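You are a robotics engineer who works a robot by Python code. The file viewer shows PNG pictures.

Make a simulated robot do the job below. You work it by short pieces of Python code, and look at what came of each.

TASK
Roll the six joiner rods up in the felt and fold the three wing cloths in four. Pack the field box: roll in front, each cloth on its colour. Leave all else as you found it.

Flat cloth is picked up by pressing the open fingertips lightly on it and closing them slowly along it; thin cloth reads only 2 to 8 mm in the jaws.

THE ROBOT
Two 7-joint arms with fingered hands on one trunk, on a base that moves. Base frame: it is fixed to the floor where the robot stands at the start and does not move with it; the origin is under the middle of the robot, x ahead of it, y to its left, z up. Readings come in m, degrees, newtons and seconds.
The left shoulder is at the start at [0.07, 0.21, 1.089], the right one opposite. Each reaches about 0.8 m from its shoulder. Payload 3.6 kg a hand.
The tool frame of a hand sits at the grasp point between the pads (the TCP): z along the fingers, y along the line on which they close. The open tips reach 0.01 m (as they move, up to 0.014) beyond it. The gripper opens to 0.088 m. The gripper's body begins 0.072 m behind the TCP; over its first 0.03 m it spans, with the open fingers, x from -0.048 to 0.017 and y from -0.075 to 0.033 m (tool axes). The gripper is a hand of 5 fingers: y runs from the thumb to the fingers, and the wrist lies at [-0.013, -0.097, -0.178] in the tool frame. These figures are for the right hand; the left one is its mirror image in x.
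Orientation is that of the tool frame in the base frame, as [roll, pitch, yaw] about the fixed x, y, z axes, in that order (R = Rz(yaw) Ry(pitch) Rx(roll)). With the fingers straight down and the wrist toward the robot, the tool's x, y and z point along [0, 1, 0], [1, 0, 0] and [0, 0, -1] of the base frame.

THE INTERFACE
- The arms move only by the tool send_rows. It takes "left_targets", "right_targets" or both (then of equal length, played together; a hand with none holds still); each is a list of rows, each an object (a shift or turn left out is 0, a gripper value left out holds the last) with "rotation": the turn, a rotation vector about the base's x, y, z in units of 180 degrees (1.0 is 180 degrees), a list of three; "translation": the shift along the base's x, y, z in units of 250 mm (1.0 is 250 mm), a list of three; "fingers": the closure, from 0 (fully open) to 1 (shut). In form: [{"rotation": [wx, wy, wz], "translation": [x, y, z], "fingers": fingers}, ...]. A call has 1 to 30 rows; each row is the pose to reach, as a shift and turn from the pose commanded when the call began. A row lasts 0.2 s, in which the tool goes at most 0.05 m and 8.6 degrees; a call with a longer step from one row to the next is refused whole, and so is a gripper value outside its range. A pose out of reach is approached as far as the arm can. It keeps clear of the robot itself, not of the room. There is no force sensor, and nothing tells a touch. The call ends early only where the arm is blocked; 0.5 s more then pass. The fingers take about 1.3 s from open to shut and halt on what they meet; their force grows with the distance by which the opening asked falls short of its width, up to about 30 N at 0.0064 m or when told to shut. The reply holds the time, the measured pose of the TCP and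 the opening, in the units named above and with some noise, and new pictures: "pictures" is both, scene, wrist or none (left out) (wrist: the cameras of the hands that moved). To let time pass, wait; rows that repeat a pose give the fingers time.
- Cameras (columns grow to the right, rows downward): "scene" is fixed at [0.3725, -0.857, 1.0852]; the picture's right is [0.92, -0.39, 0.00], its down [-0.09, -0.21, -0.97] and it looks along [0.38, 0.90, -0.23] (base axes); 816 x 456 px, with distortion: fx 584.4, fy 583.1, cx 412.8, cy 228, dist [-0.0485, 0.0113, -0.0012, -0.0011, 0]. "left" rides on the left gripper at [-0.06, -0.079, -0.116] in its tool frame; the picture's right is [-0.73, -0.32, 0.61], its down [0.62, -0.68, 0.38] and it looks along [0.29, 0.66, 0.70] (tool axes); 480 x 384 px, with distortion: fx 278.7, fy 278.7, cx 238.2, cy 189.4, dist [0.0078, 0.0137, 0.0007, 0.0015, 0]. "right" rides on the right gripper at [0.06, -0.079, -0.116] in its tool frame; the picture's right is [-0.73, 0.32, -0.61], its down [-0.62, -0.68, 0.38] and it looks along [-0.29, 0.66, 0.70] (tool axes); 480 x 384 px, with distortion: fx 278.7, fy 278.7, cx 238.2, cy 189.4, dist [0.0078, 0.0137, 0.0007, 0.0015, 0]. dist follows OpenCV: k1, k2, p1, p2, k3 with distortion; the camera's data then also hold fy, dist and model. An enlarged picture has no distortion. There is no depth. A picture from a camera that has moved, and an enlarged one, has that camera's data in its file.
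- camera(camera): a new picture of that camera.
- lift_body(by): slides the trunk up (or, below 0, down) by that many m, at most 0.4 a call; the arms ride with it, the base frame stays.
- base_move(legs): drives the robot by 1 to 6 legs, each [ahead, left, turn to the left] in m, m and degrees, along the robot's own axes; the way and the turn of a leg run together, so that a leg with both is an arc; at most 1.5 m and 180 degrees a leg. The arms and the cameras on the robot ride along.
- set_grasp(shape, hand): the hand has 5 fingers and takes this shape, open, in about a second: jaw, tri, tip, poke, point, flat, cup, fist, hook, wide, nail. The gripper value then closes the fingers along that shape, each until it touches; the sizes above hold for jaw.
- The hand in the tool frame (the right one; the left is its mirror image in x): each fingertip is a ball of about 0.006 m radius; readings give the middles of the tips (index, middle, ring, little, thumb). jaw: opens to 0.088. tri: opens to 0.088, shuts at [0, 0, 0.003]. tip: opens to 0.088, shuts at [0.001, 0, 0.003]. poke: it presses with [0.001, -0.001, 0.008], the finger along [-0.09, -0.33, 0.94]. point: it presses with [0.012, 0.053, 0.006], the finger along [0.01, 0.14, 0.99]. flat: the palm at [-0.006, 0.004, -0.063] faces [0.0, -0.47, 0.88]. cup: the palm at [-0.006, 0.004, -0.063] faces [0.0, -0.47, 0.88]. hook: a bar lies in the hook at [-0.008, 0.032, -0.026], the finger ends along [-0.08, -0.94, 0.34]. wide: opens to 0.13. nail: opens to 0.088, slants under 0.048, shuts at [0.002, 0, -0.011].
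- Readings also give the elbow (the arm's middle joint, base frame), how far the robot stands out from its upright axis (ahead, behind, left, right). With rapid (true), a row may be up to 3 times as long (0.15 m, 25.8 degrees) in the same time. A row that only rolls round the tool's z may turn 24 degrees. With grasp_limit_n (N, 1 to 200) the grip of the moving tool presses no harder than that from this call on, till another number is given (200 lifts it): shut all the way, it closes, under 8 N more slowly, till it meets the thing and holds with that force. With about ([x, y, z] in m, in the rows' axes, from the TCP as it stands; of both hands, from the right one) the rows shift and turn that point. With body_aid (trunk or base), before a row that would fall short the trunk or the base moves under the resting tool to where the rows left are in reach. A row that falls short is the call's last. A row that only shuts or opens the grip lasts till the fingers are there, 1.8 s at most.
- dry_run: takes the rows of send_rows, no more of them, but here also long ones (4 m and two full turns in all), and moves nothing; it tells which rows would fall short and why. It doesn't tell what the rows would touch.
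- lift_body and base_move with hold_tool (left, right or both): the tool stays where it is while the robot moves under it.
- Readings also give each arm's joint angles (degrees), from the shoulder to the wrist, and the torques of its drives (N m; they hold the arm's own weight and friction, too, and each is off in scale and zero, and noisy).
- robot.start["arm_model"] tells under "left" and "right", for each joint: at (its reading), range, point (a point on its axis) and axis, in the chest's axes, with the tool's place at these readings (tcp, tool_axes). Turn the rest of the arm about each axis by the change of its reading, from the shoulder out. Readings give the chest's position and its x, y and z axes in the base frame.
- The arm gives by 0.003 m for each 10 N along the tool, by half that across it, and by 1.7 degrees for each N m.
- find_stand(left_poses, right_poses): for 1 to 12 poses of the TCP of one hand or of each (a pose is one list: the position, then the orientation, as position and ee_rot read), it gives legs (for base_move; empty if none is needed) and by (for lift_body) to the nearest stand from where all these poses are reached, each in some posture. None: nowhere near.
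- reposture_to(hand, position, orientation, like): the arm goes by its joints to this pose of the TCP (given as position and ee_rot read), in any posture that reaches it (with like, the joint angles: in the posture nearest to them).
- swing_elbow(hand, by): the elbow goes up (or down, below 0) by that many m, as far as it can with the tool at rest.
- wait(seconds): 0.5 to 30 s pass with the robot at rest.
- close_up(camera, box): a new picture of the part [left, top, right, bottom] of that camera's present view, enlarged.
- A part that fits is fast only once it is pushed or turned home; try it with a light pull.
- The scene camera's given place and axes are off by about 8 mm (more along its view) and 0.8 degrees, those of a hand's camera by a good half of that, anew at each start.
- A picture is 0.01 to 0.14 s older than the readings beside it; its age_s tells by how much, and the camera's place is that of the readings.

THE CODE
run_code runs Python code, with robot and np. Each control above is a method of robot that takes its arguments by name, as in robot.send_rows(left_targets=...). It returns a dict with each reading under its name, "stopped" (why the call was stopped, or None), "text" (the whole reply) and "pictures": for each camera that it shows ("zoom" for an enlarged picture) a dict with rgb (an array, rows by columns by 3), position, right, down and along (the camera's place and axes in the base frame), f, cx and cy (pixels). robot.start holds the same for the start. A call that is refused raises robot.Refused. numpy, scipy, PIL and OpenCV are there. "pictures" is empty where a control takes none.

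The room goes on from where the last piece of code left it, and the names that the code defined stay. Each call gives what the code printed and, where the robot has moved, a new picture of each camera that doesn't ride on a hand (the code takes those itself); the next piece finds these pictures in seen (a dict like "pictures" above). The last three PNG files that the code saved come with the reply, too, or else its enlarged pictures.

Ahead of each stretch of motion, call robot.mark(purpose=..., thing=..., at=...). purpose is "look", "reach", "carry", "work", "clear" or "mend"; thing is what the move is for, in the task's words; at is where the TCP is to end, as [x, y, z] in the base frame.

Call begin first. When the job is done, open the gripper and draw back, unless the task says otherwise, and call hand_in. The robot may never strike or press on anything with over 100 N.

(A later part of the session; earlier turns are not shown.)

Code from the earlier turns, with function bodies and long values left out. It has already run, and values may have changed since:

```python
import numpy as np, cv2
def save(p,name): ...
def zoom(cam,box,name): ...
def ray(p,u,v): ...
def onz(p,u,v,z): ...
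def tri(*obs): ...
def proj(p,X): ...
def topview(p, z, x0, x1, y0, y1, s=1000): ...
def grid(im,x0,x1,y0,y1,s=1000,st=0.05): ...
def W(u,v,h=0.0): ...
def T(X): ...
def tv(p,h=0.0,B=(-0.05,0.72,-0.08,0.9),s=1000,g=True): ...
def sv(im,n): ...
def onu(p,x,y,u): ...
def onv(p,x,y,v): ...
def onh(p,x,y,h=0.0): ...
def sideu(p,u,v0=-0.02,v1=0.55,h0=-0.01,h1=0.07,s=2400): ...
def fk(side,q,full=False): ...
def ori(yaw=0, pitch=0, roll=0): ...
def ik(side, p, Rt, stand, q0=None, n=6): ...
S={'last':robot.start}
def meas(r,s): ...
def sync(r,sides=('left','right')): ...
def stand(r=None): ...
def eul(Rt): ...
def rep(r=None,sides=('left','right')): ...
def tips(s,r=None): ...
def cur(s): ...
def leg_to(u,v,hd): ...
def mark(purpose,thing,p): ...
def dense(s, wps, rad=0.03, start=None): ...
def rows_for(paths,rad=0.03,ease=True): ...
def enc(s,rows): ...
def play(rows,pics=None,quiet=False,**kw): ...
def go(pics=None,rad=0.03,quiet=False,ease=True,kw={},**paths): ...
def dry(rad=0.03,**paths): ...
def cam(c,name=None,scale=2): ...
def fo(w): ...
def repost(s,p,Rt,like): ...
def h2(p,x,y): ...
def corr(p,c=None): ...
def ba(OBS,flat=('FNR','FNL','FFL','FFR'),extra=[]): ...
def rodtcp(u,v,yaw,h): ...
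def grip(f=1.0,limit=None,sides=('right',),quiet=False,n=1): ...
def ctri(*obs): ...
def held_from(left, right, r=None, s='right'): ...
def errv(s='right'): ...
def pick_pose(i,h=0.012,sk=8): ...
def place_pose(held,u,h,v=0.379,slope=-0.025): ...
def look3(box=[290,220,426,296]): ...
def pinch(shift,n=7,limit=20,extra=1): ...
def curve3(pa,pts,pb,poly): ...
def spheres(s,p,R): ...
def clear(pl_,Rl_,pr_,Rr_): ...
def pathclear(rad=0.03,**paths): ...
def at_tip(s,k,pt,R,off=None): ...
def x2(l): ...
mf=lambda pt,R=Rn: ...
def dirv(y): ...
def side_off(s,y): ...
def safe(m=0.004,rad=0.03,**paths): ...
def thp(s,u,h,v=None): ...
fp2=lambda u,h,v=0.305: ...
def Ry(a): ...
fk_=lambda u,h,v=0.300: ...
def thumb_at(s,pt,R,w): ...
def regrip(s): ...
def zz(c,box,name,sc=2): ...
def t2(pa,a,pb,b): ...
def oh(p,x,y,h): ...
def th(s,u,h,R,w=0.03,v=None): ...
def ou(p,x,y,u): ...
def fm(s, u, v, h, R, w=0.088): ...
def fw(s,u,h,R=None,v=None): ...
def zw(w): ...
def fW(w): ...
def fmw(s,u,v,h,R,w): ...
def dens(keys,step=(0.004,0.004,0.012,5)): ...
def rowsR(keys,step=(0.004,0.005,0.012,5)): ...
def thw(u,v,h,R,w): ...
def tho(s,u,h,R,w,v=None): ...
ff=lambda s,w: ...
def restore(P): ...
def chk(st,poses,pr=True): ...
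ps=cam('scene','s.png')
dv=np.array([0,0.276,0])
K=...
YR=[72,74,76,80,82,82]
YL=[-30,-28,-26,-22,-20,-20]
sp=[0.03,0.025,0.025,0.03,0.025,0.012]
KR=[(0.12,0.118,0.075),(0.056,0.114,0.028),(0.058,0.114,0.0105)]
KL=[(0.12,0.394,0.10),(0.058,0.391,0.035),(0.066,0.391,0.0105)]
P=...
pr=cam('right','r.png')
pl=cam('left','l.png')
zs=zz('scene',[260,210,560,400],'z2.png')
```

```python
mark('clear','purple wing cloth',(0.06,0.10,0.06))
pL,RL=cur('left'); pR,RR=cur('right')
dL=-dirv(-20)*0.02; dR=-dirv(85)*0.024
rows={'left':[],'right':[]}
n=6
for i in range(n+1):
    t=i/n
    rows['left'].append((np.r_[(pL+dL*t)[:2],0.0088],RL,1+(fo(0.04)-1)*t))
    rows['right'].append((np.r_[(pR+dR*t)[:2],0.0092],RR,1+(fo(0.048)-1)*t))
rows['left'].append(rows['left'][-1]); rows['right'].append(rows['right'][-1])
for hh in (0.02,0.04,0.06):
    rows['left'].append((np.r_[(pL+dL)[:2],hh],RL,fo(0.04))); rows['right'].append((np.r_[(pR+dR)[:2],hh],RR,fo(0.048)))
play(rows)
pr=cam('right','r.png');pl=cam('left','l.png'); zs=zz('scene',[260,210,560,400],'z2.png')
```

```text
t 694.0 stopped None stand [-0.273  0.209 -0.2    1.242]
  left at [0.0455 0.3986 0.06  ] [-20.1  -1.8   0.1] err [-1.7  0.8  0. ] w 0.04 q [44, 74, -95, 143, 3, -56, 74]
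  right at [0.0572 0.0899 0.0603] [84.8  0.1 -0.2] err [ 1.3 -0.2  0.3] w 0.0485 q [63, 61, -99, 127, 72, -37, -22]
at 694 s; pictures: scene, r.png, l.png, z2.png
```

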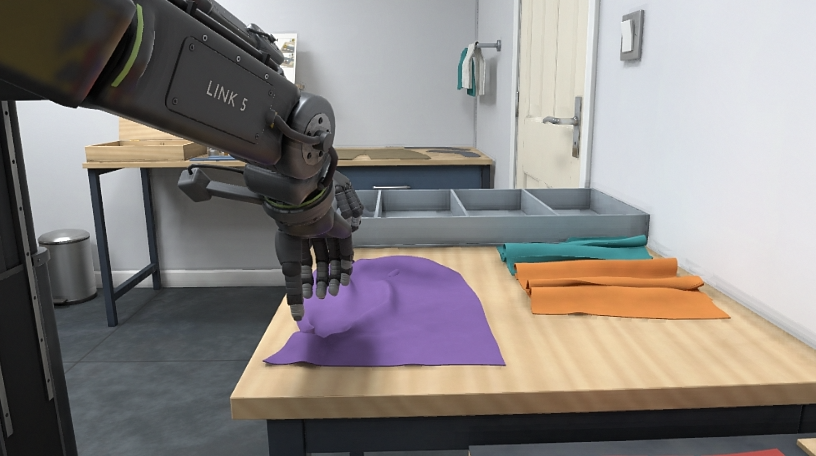

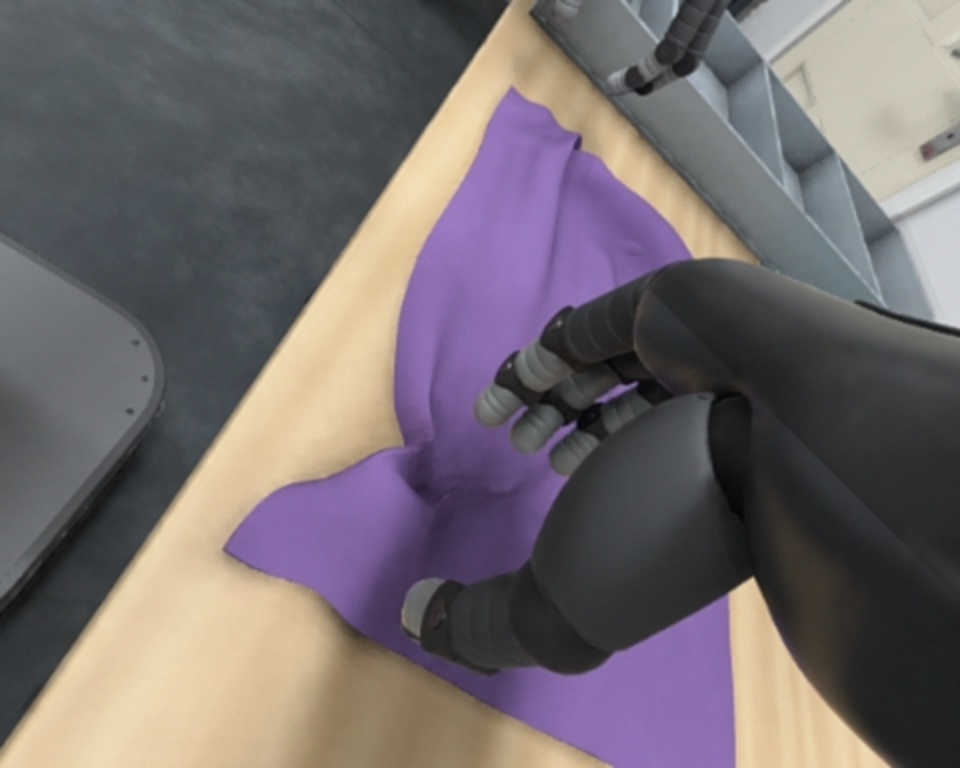

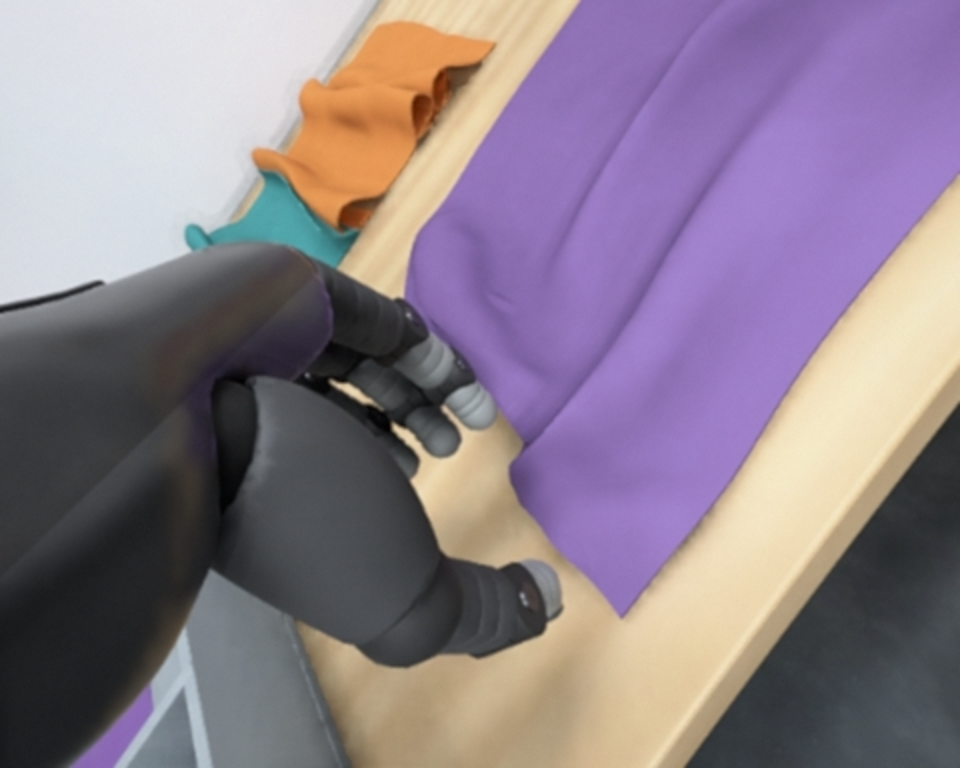

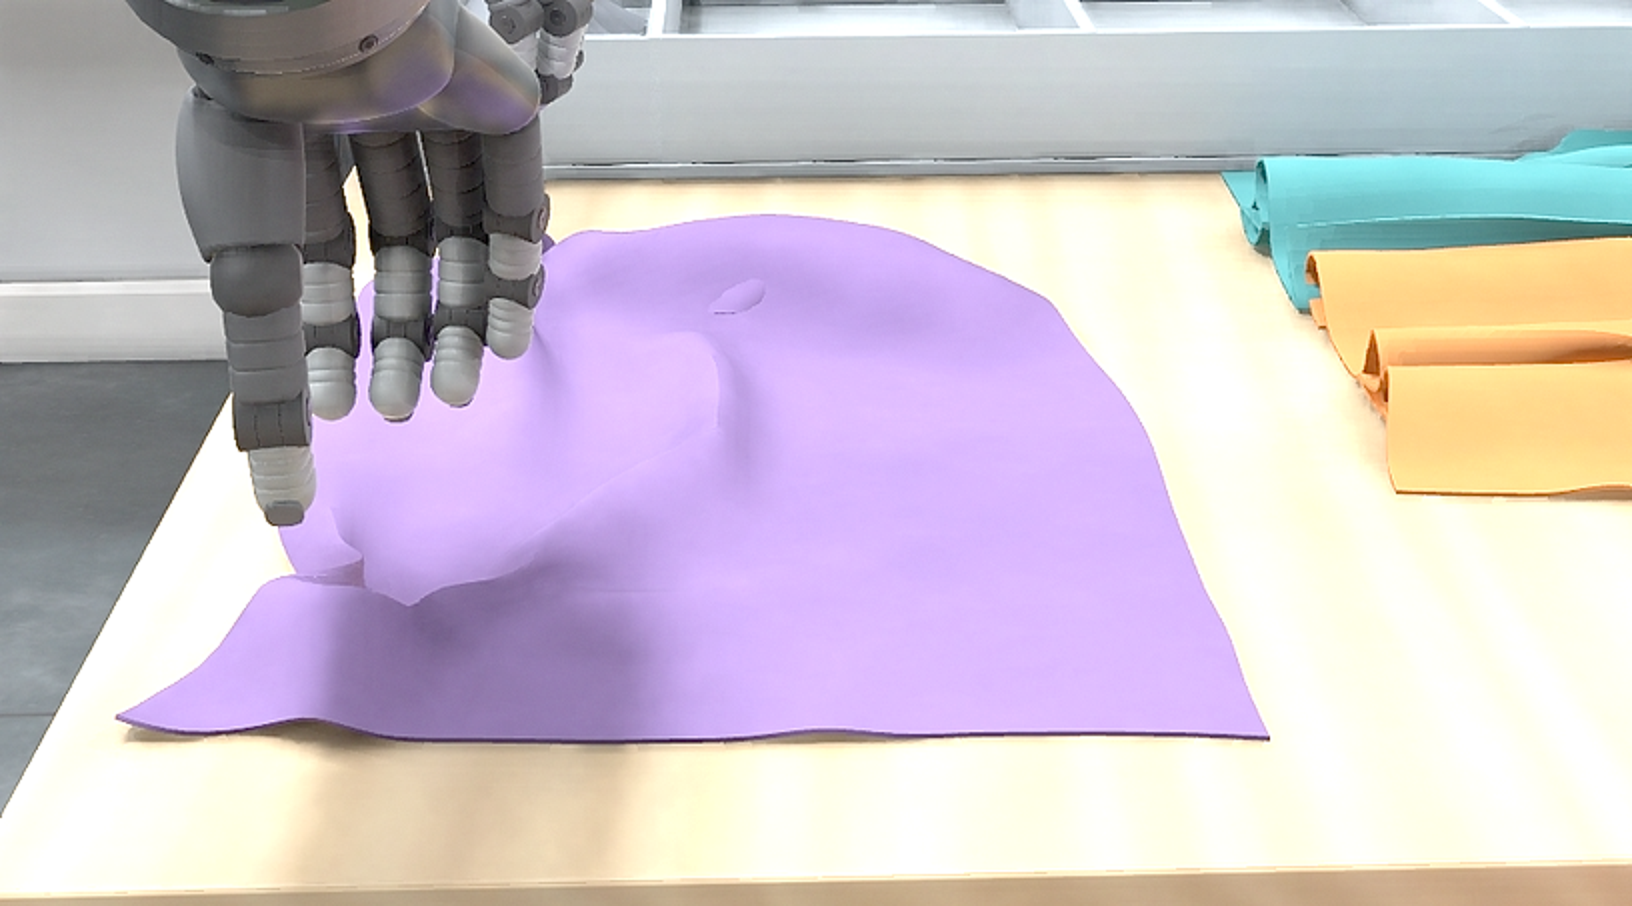

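```python
B_=(-0.02,0.34,0.0,0.50)
ps=cam('scene')
a=tv(corr(pr),0.002,B_,1500); b=tv(corr(pl),0.002,B_,1500); c=tv(corr(zs),0.002,B_,1500)
sv(np.vstack([np.hstack([b,a]),np.hstack([c,c*0])]),'tv.png')
print('NL',oh(pl,623,617,0.001),oh(pr,512,87,0.001))
print('NR',oh(pr,224,549,0.003),oh(zs,117,717,0.003),t2(pr,(224,549),zs,(117,717)))
print('FR',oh(zs,1268,738,0.001))
print('tip',oh(zs,740,295,0.006),oh(pl,503,300,0.006),oh(pr,630,247,0.006))
```

```text
NL [0.0229 0.4109 0.001 ] [0.0268 0.4096 0.001 ]
NR [0.0159 0.0646 0.003 ] [0.0138 0.0708 0.003 ] (array([0.0155, 0.0637, 0.0064]), np.float64(0.0002))
FR [0.2577 0.0576 0.001 ]
tip [0.1439 0.3585 0.006 ] [0.1505 0.3445 0.006 ] [0.1494 0.3527 0.006 ]
at 694 s; pictures: tv.png
```

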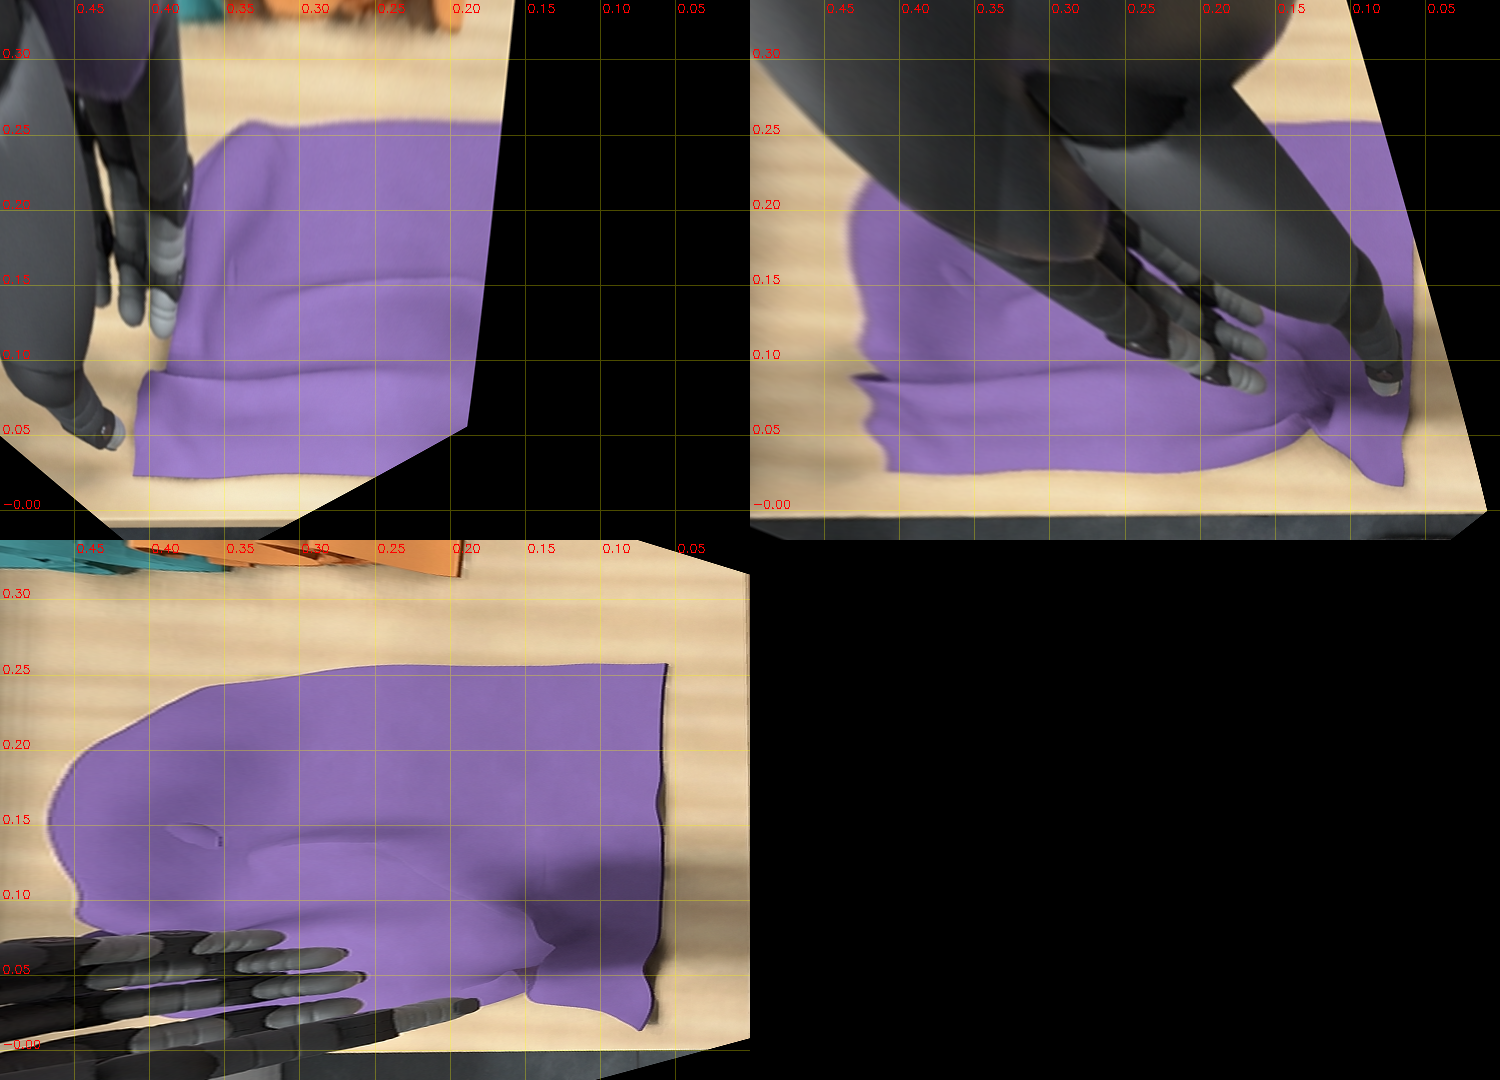

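```python
RRs=ori(88,-1.5,0); RLs=ori(-88,-1.5,0); w=0.046
pRn=np.array([0.045,0.234,0.0]); pLf=np.array([0.236,0.238,0.0])
up=lambda p,h: np.r_[np.array(p)[:2],h]
P=dict(right=[((0.05,0.16,0.06),None,fo(w)),(up(pRn,0.035),RRs,fo(w))],left=[((0.16,0.33,0.07),ori(-60,-1.5,0),fo(w)),(up(pLf,0.035),RLs,fo(w))])
safe(**P); r=dry(**P)
mark('reach','purple wing cloth',up(pRn,0.008))
go(**P)
pr=cam('right','r.png');pl=cam('left','l.png')
B_=(-0.02,0.34,0.0,0.50)
a=tv(corr(pr),0.002,B_,1500); b=tv(corr(pl),0.002,B_,1500); sv(np.hstack([b,a]),'tv.png')
```

```text
clear 0.091
10 rows: every row is in reach
left fingertips at the last pose, as now bent (base frame): [[0.698, -0.249, 0.854], [0.711, -0.254, 0.854], [0.724, -0.258, 0.857], [0.736, -0.264, 0.867], [0.72, -0.201, 0.853]]
right fingertips at the last pose, as now bent (base frame): [[0.541, -0.129, 0.854], [0.553, -0.134, 0.855], [0.566, -0.14, 0.858], [0.579, -0.144, 0.868], [0.521, -0.187, 0.854]]
t 697.5 stopped None stand [-0.273  0.209 -0.2    1.243]
  right at [0.0475 0.234  0.0363] [88.1 -1.6  0. ] err [ 2.5 -0.   1.3] w 0.0464 q [57, 34, -97, 118, 53, -43, 0]
  left at [0.2348 0.2386 0.0357] [-87.9  -1.5   0.1] err [-1.2  0.6  0.7] w 0.0447 q [71, 29, -100, 79, 109, -40, -54]
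at 697 s; pictures: scene, r.png, l.png, tv.png
```

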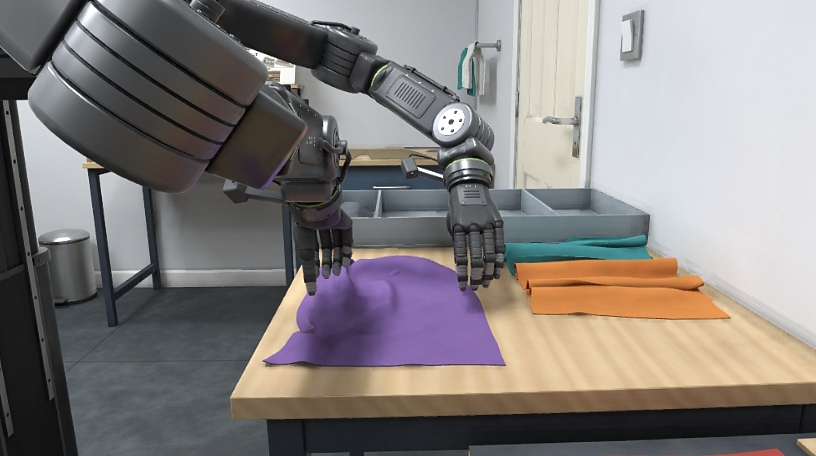

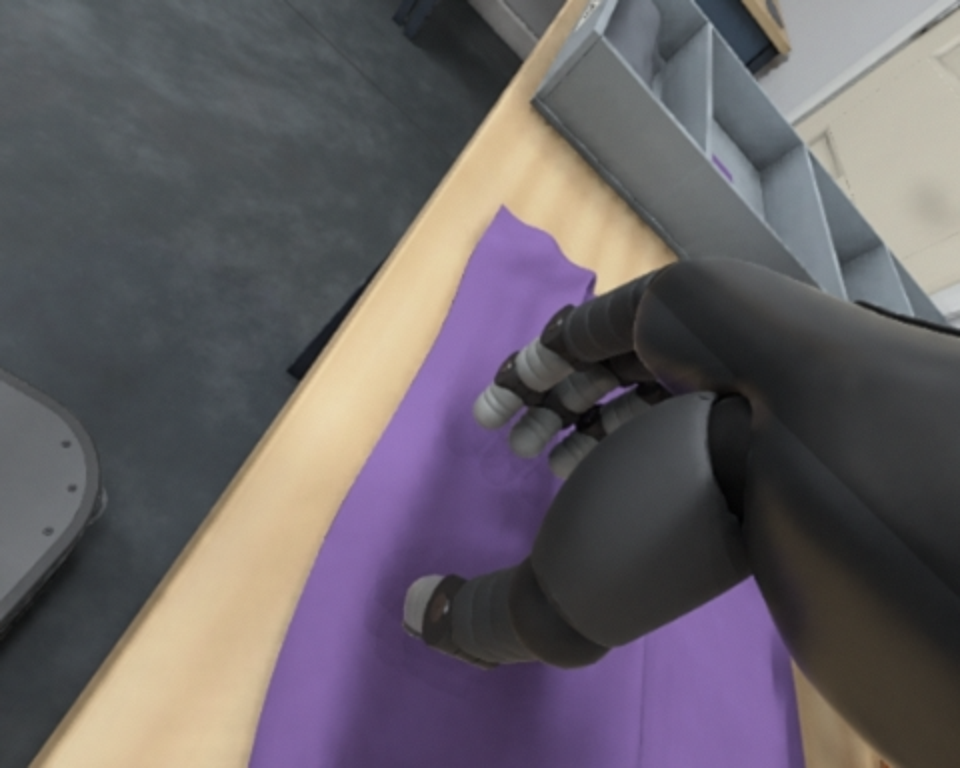

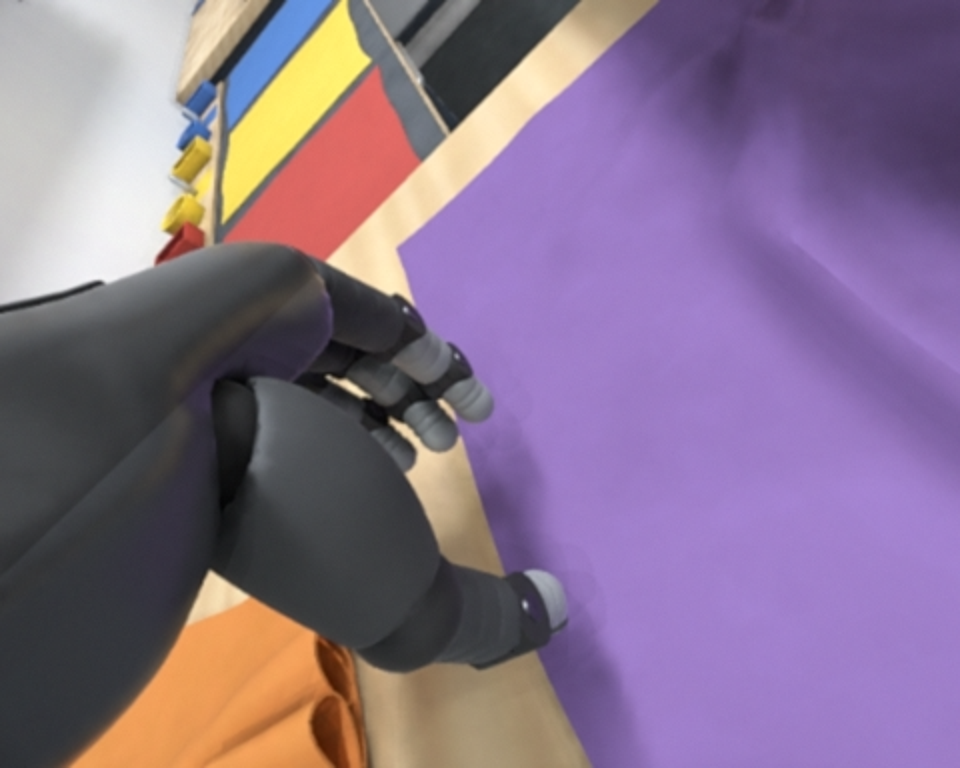

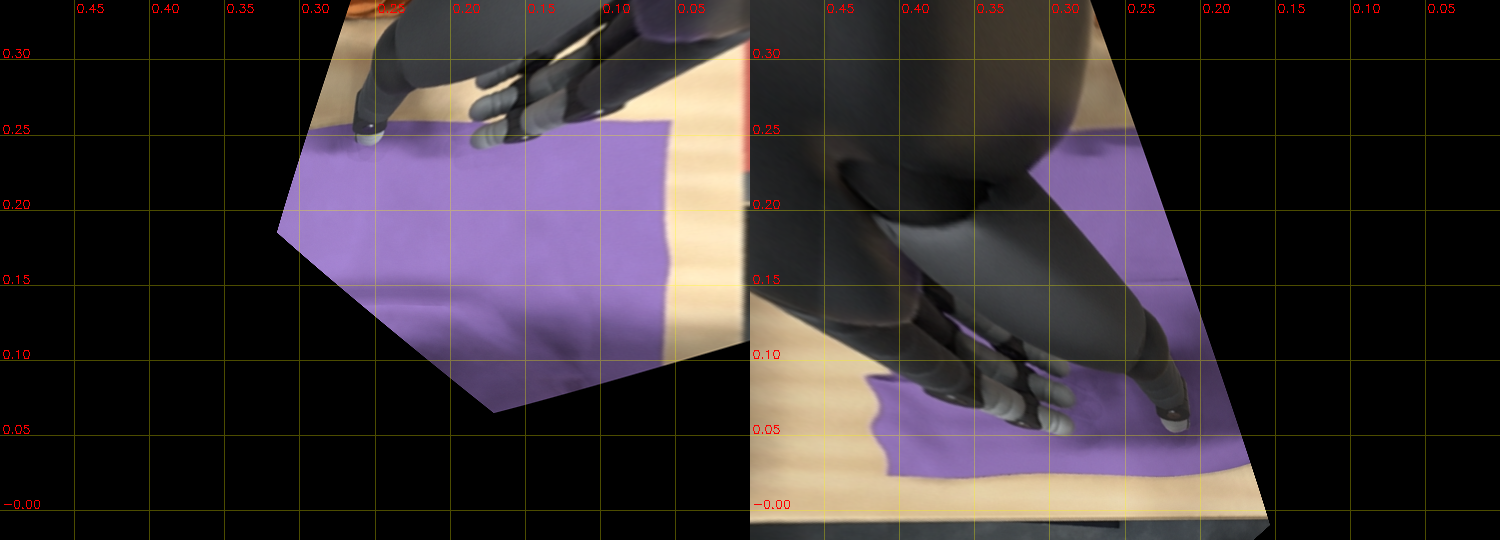

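```python
pRn=np.array([0.042,0.2315,0.0]); pLf=np.array([0.238,0.235,0.0])
go(right=[(up(pRn,0.016),None,None,0.02),(up(pRn,0.0085),None,None,0.006)],left=[(up(pLf,0.016),None,None,0.02),(up(pLf,0.008),None,None,0.006)],ease=False)
print(tips('left'),tips('right'))
pinch({'left':(0,0,0),'right':(0,0,0)},n=9,limit=16)
print(S['last']['left_fingertips'],S['last']['right_fingertips'])
zr=zz('right',[150,130,350,330],'z1.png')
zs=zz('scene',[260,210,560,400],'z2.png')
zl=zz('left',[130,130,330,330],'z3.png')
```

```text
t 698.5 stopped None stand [-0.273  0.209 -0.2    1.244]
  right at [0.0411 0.2324 0.0105] [88.1 -1.6  0. ] err [-0.9  0.9  2. ] w 0.0463 q [54, 34, -98, 115, 51, -40, -2]
  left at [0.2355 0.236  0.0099] [-87.9  -1.5   0.2] err [-2.5  1.   1.9] w 0.0451 q [67, 27, -98, 74, 109, -40, -58]
[[0.2314 0.2076 0.0074]
 [0.2448 0.2077 0.0077]
 [0.2604 0.2082 0.0105]
 [0.2724 0.2069 0.0215]
 [0.2343 0.2655 0.007 ]] [[0.037  0.2614 0.0085]
 [0.0512 0.2609 0.008 ]
 [0.0652 0.2622 0.0116]
 [0.078  0.2618 0.0208]
 [0.0417 0.2019 0.0058]]
t 702.8 stopped None stand [-0.273  0.209 -0.2    1.244]
  left at [0.2381 0.237  0.0074] [-88.   -1.7   0.1] err [ 0.1  2.  -0.6] w 0.0075 q [67, 27, -98, 74, 109, -40, -58]
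  right at [0.0433 0.2316 0.0104] [88.1 -1.6  0. ] err [1.3 0.1 1.9] w 0.0001 q [54, 34, -98, 115, 51, -40, -2]
[[-0.0051, 0.0083, 0.0026], [0.0089, 0.007, 0.0021], [0.0226, 0.0048, 0.0001], [0.0355, 0.0074, -0.0097], [-0.0001, -0.0033, -0.0003]] [[0.0054, 0.0031, 0.0047], [-0.0098, 0.001, 0.0035], [-0.0229, -0.0015, 0.0002], [-0.0361, 0.0004, -0.0107], [-0.0014, -0.0016, 0.0035]]
at 703 s; pictures: scene, z1.png, z2.png, z3.png
```

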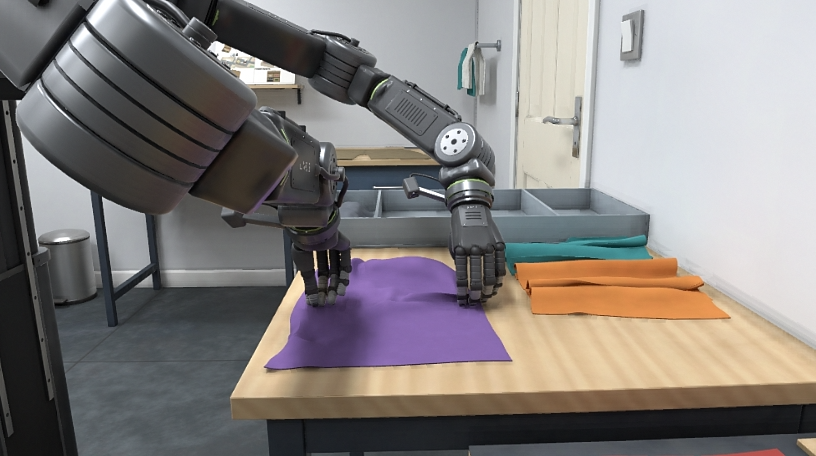

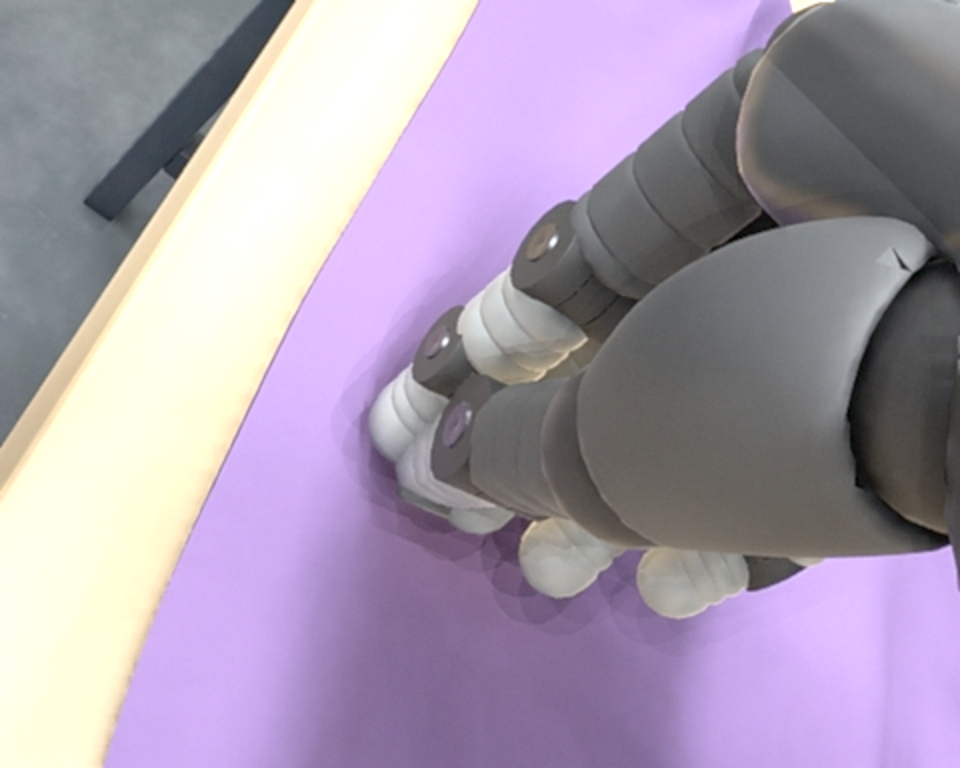

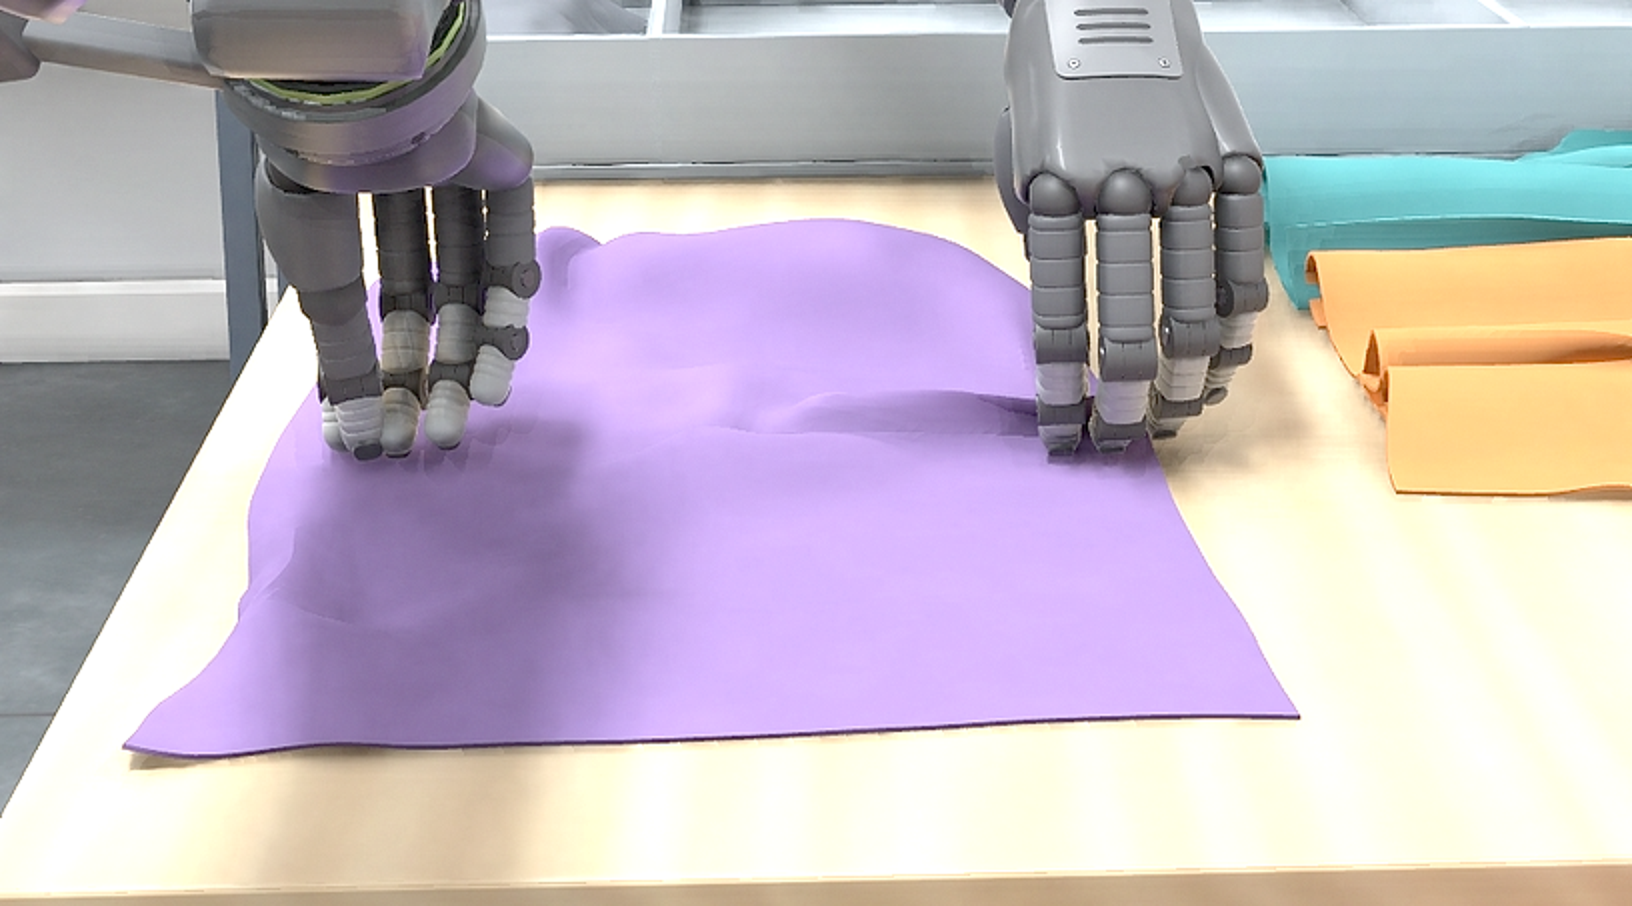

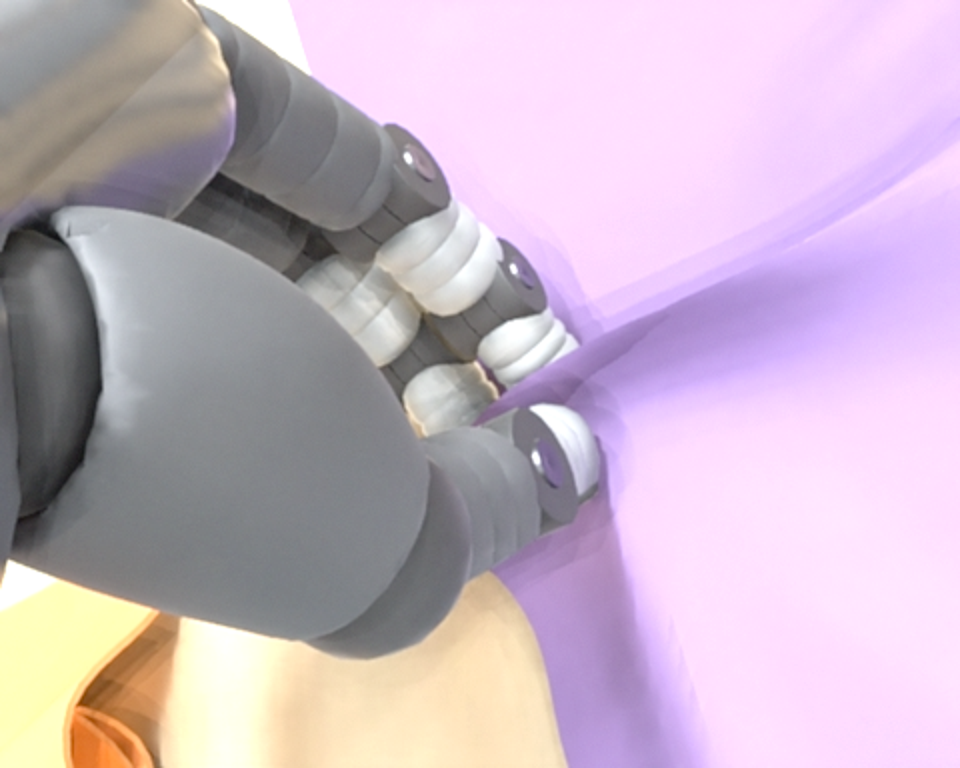

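```python
pr=cam('right','r.png');pl=cam('left','l.png')
a=tv(corr(pr),0.002,B_,1500); c=tv(corr(zs),0.002,B_,1500); sv(np.hstack([a,c]),'tv.png')
print(oh(zs,123,747,0.0064),oh(zs,1299,716,0.001))
```

```text
[0.02   0.0498 0.0064] [0.2662 0.0677 0.001 ]
at 703 s; pictures: r.png, l.png, tv.png
```

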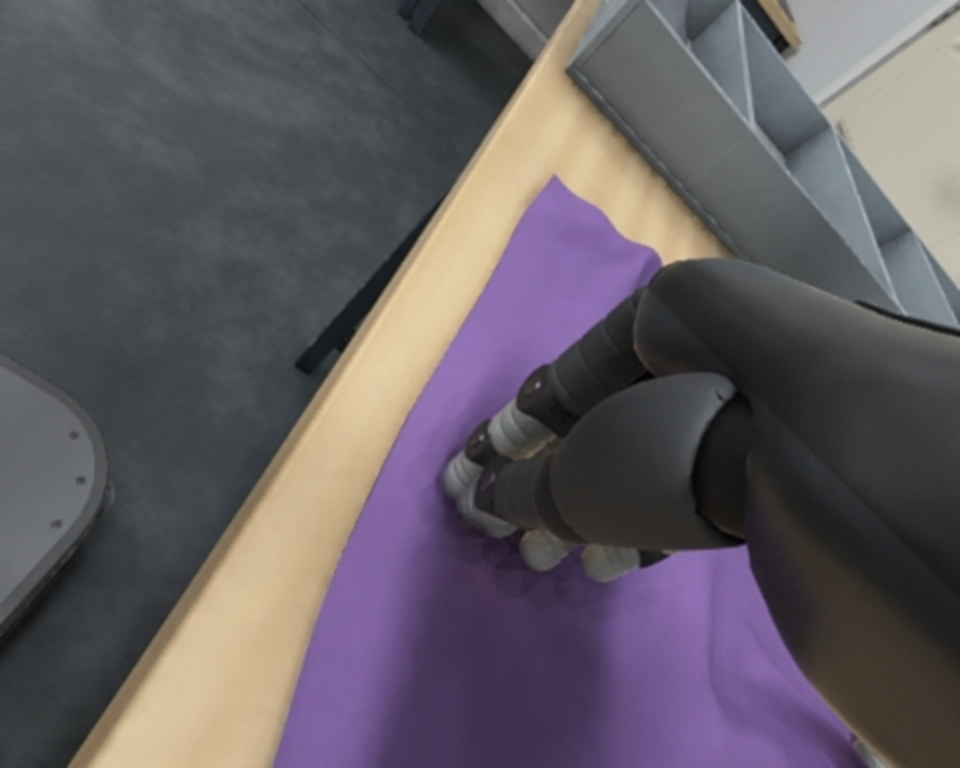

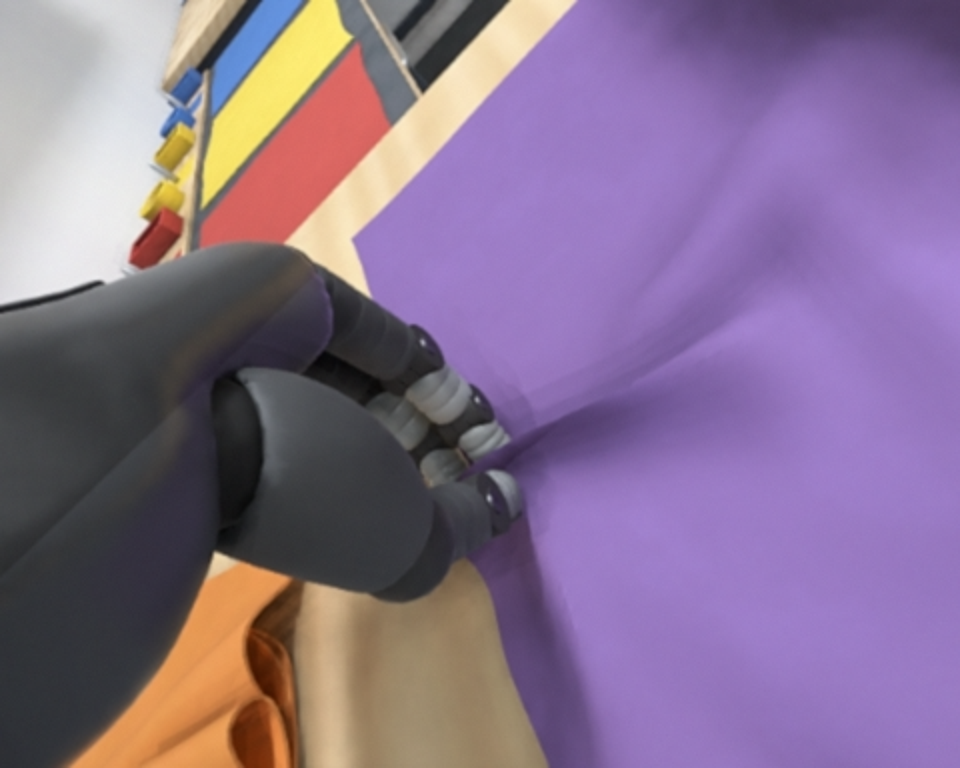

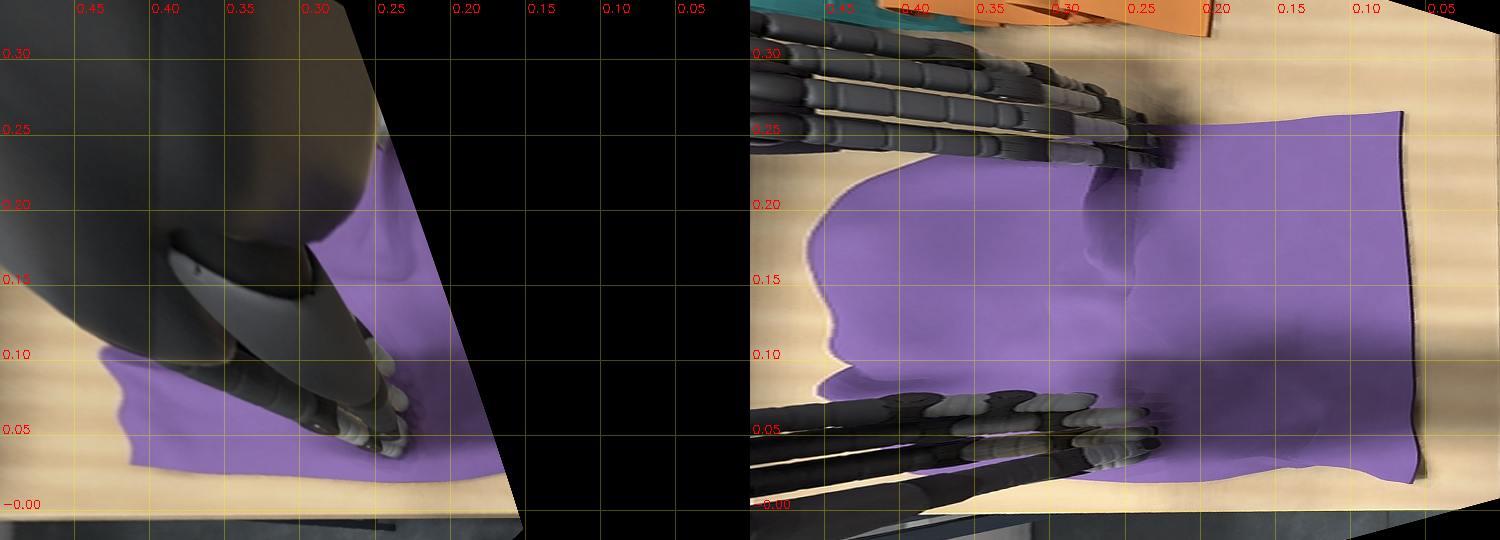

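```python
mark('mend','purple wing cloth',(0.04,0.231,0.008))
RRs=ori(88,0.3,0); pRn=np.array([0.039,0.231,0.0]); w=0.068
rows=[(up(pRn,0.017),RRs,0.9),(up(pRn,0.021),RRs,0.7),(up(pRn,0.021),RRs,0.5),(up(pRn,0.019),RRs,fo(w)),(up(pRn,0.015),RRs,fo(w)),(up(pRn,0.011),RRs,fo(w)),(up(pRn,0.008),RRs,fo(w))]
play({'right':rows}); print(tips('right'))
zs=zz('scene',[280,260,400,340],'z1.png')
p,R=cur('right')
play({'right':[(p,R,fo(w+(0.036-w)*(i+1)/6)) for i in range(6)]}); print(tips('right'))
zs=zz('scene',[260,210,560,400],'z2.png')
zr=zz('right',[150,130,350,330],'z3.png')
```

```text
t 705.6 stopped None stand [-0.273  0.209 -0.2    1.244]
  right at [0.0392 0.2331 0.0102] [88.1  0.4  0.1] err [0.2 2.1 2.2] w 0.0696 q [54, 33, -98, 115, 50, -43, 0]
[[0.0349 0.2718 0.006 ]
 [0.0499 0.2734 0.0065]
 [0.0642 0.272  0.0095]
 [0.0758 0.2724 0.0225]
 [0.0382 0.1921 0.0076]]
t 709.0 stopped None stand [-0.273  0.209 -0.2    1.244]
  right at [0.0392 0.2328 0.0101] [88.1  0.4  0.1] err [0.2 1.8 2.1] w 0.0367 q [54, 33, -98, 115, 50, -43, 0]
[[0.0351 0.2578 0.0069]
 [0.0498 0.258  0.0069]
 [0.0634 0.2554 0.0097]
 [0.0752 0.2564 0.0201]
 [0.0386 0.2067 0.0073]]
at 709 s; pictures: scene, z1.png, z2.png, z3.png
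```

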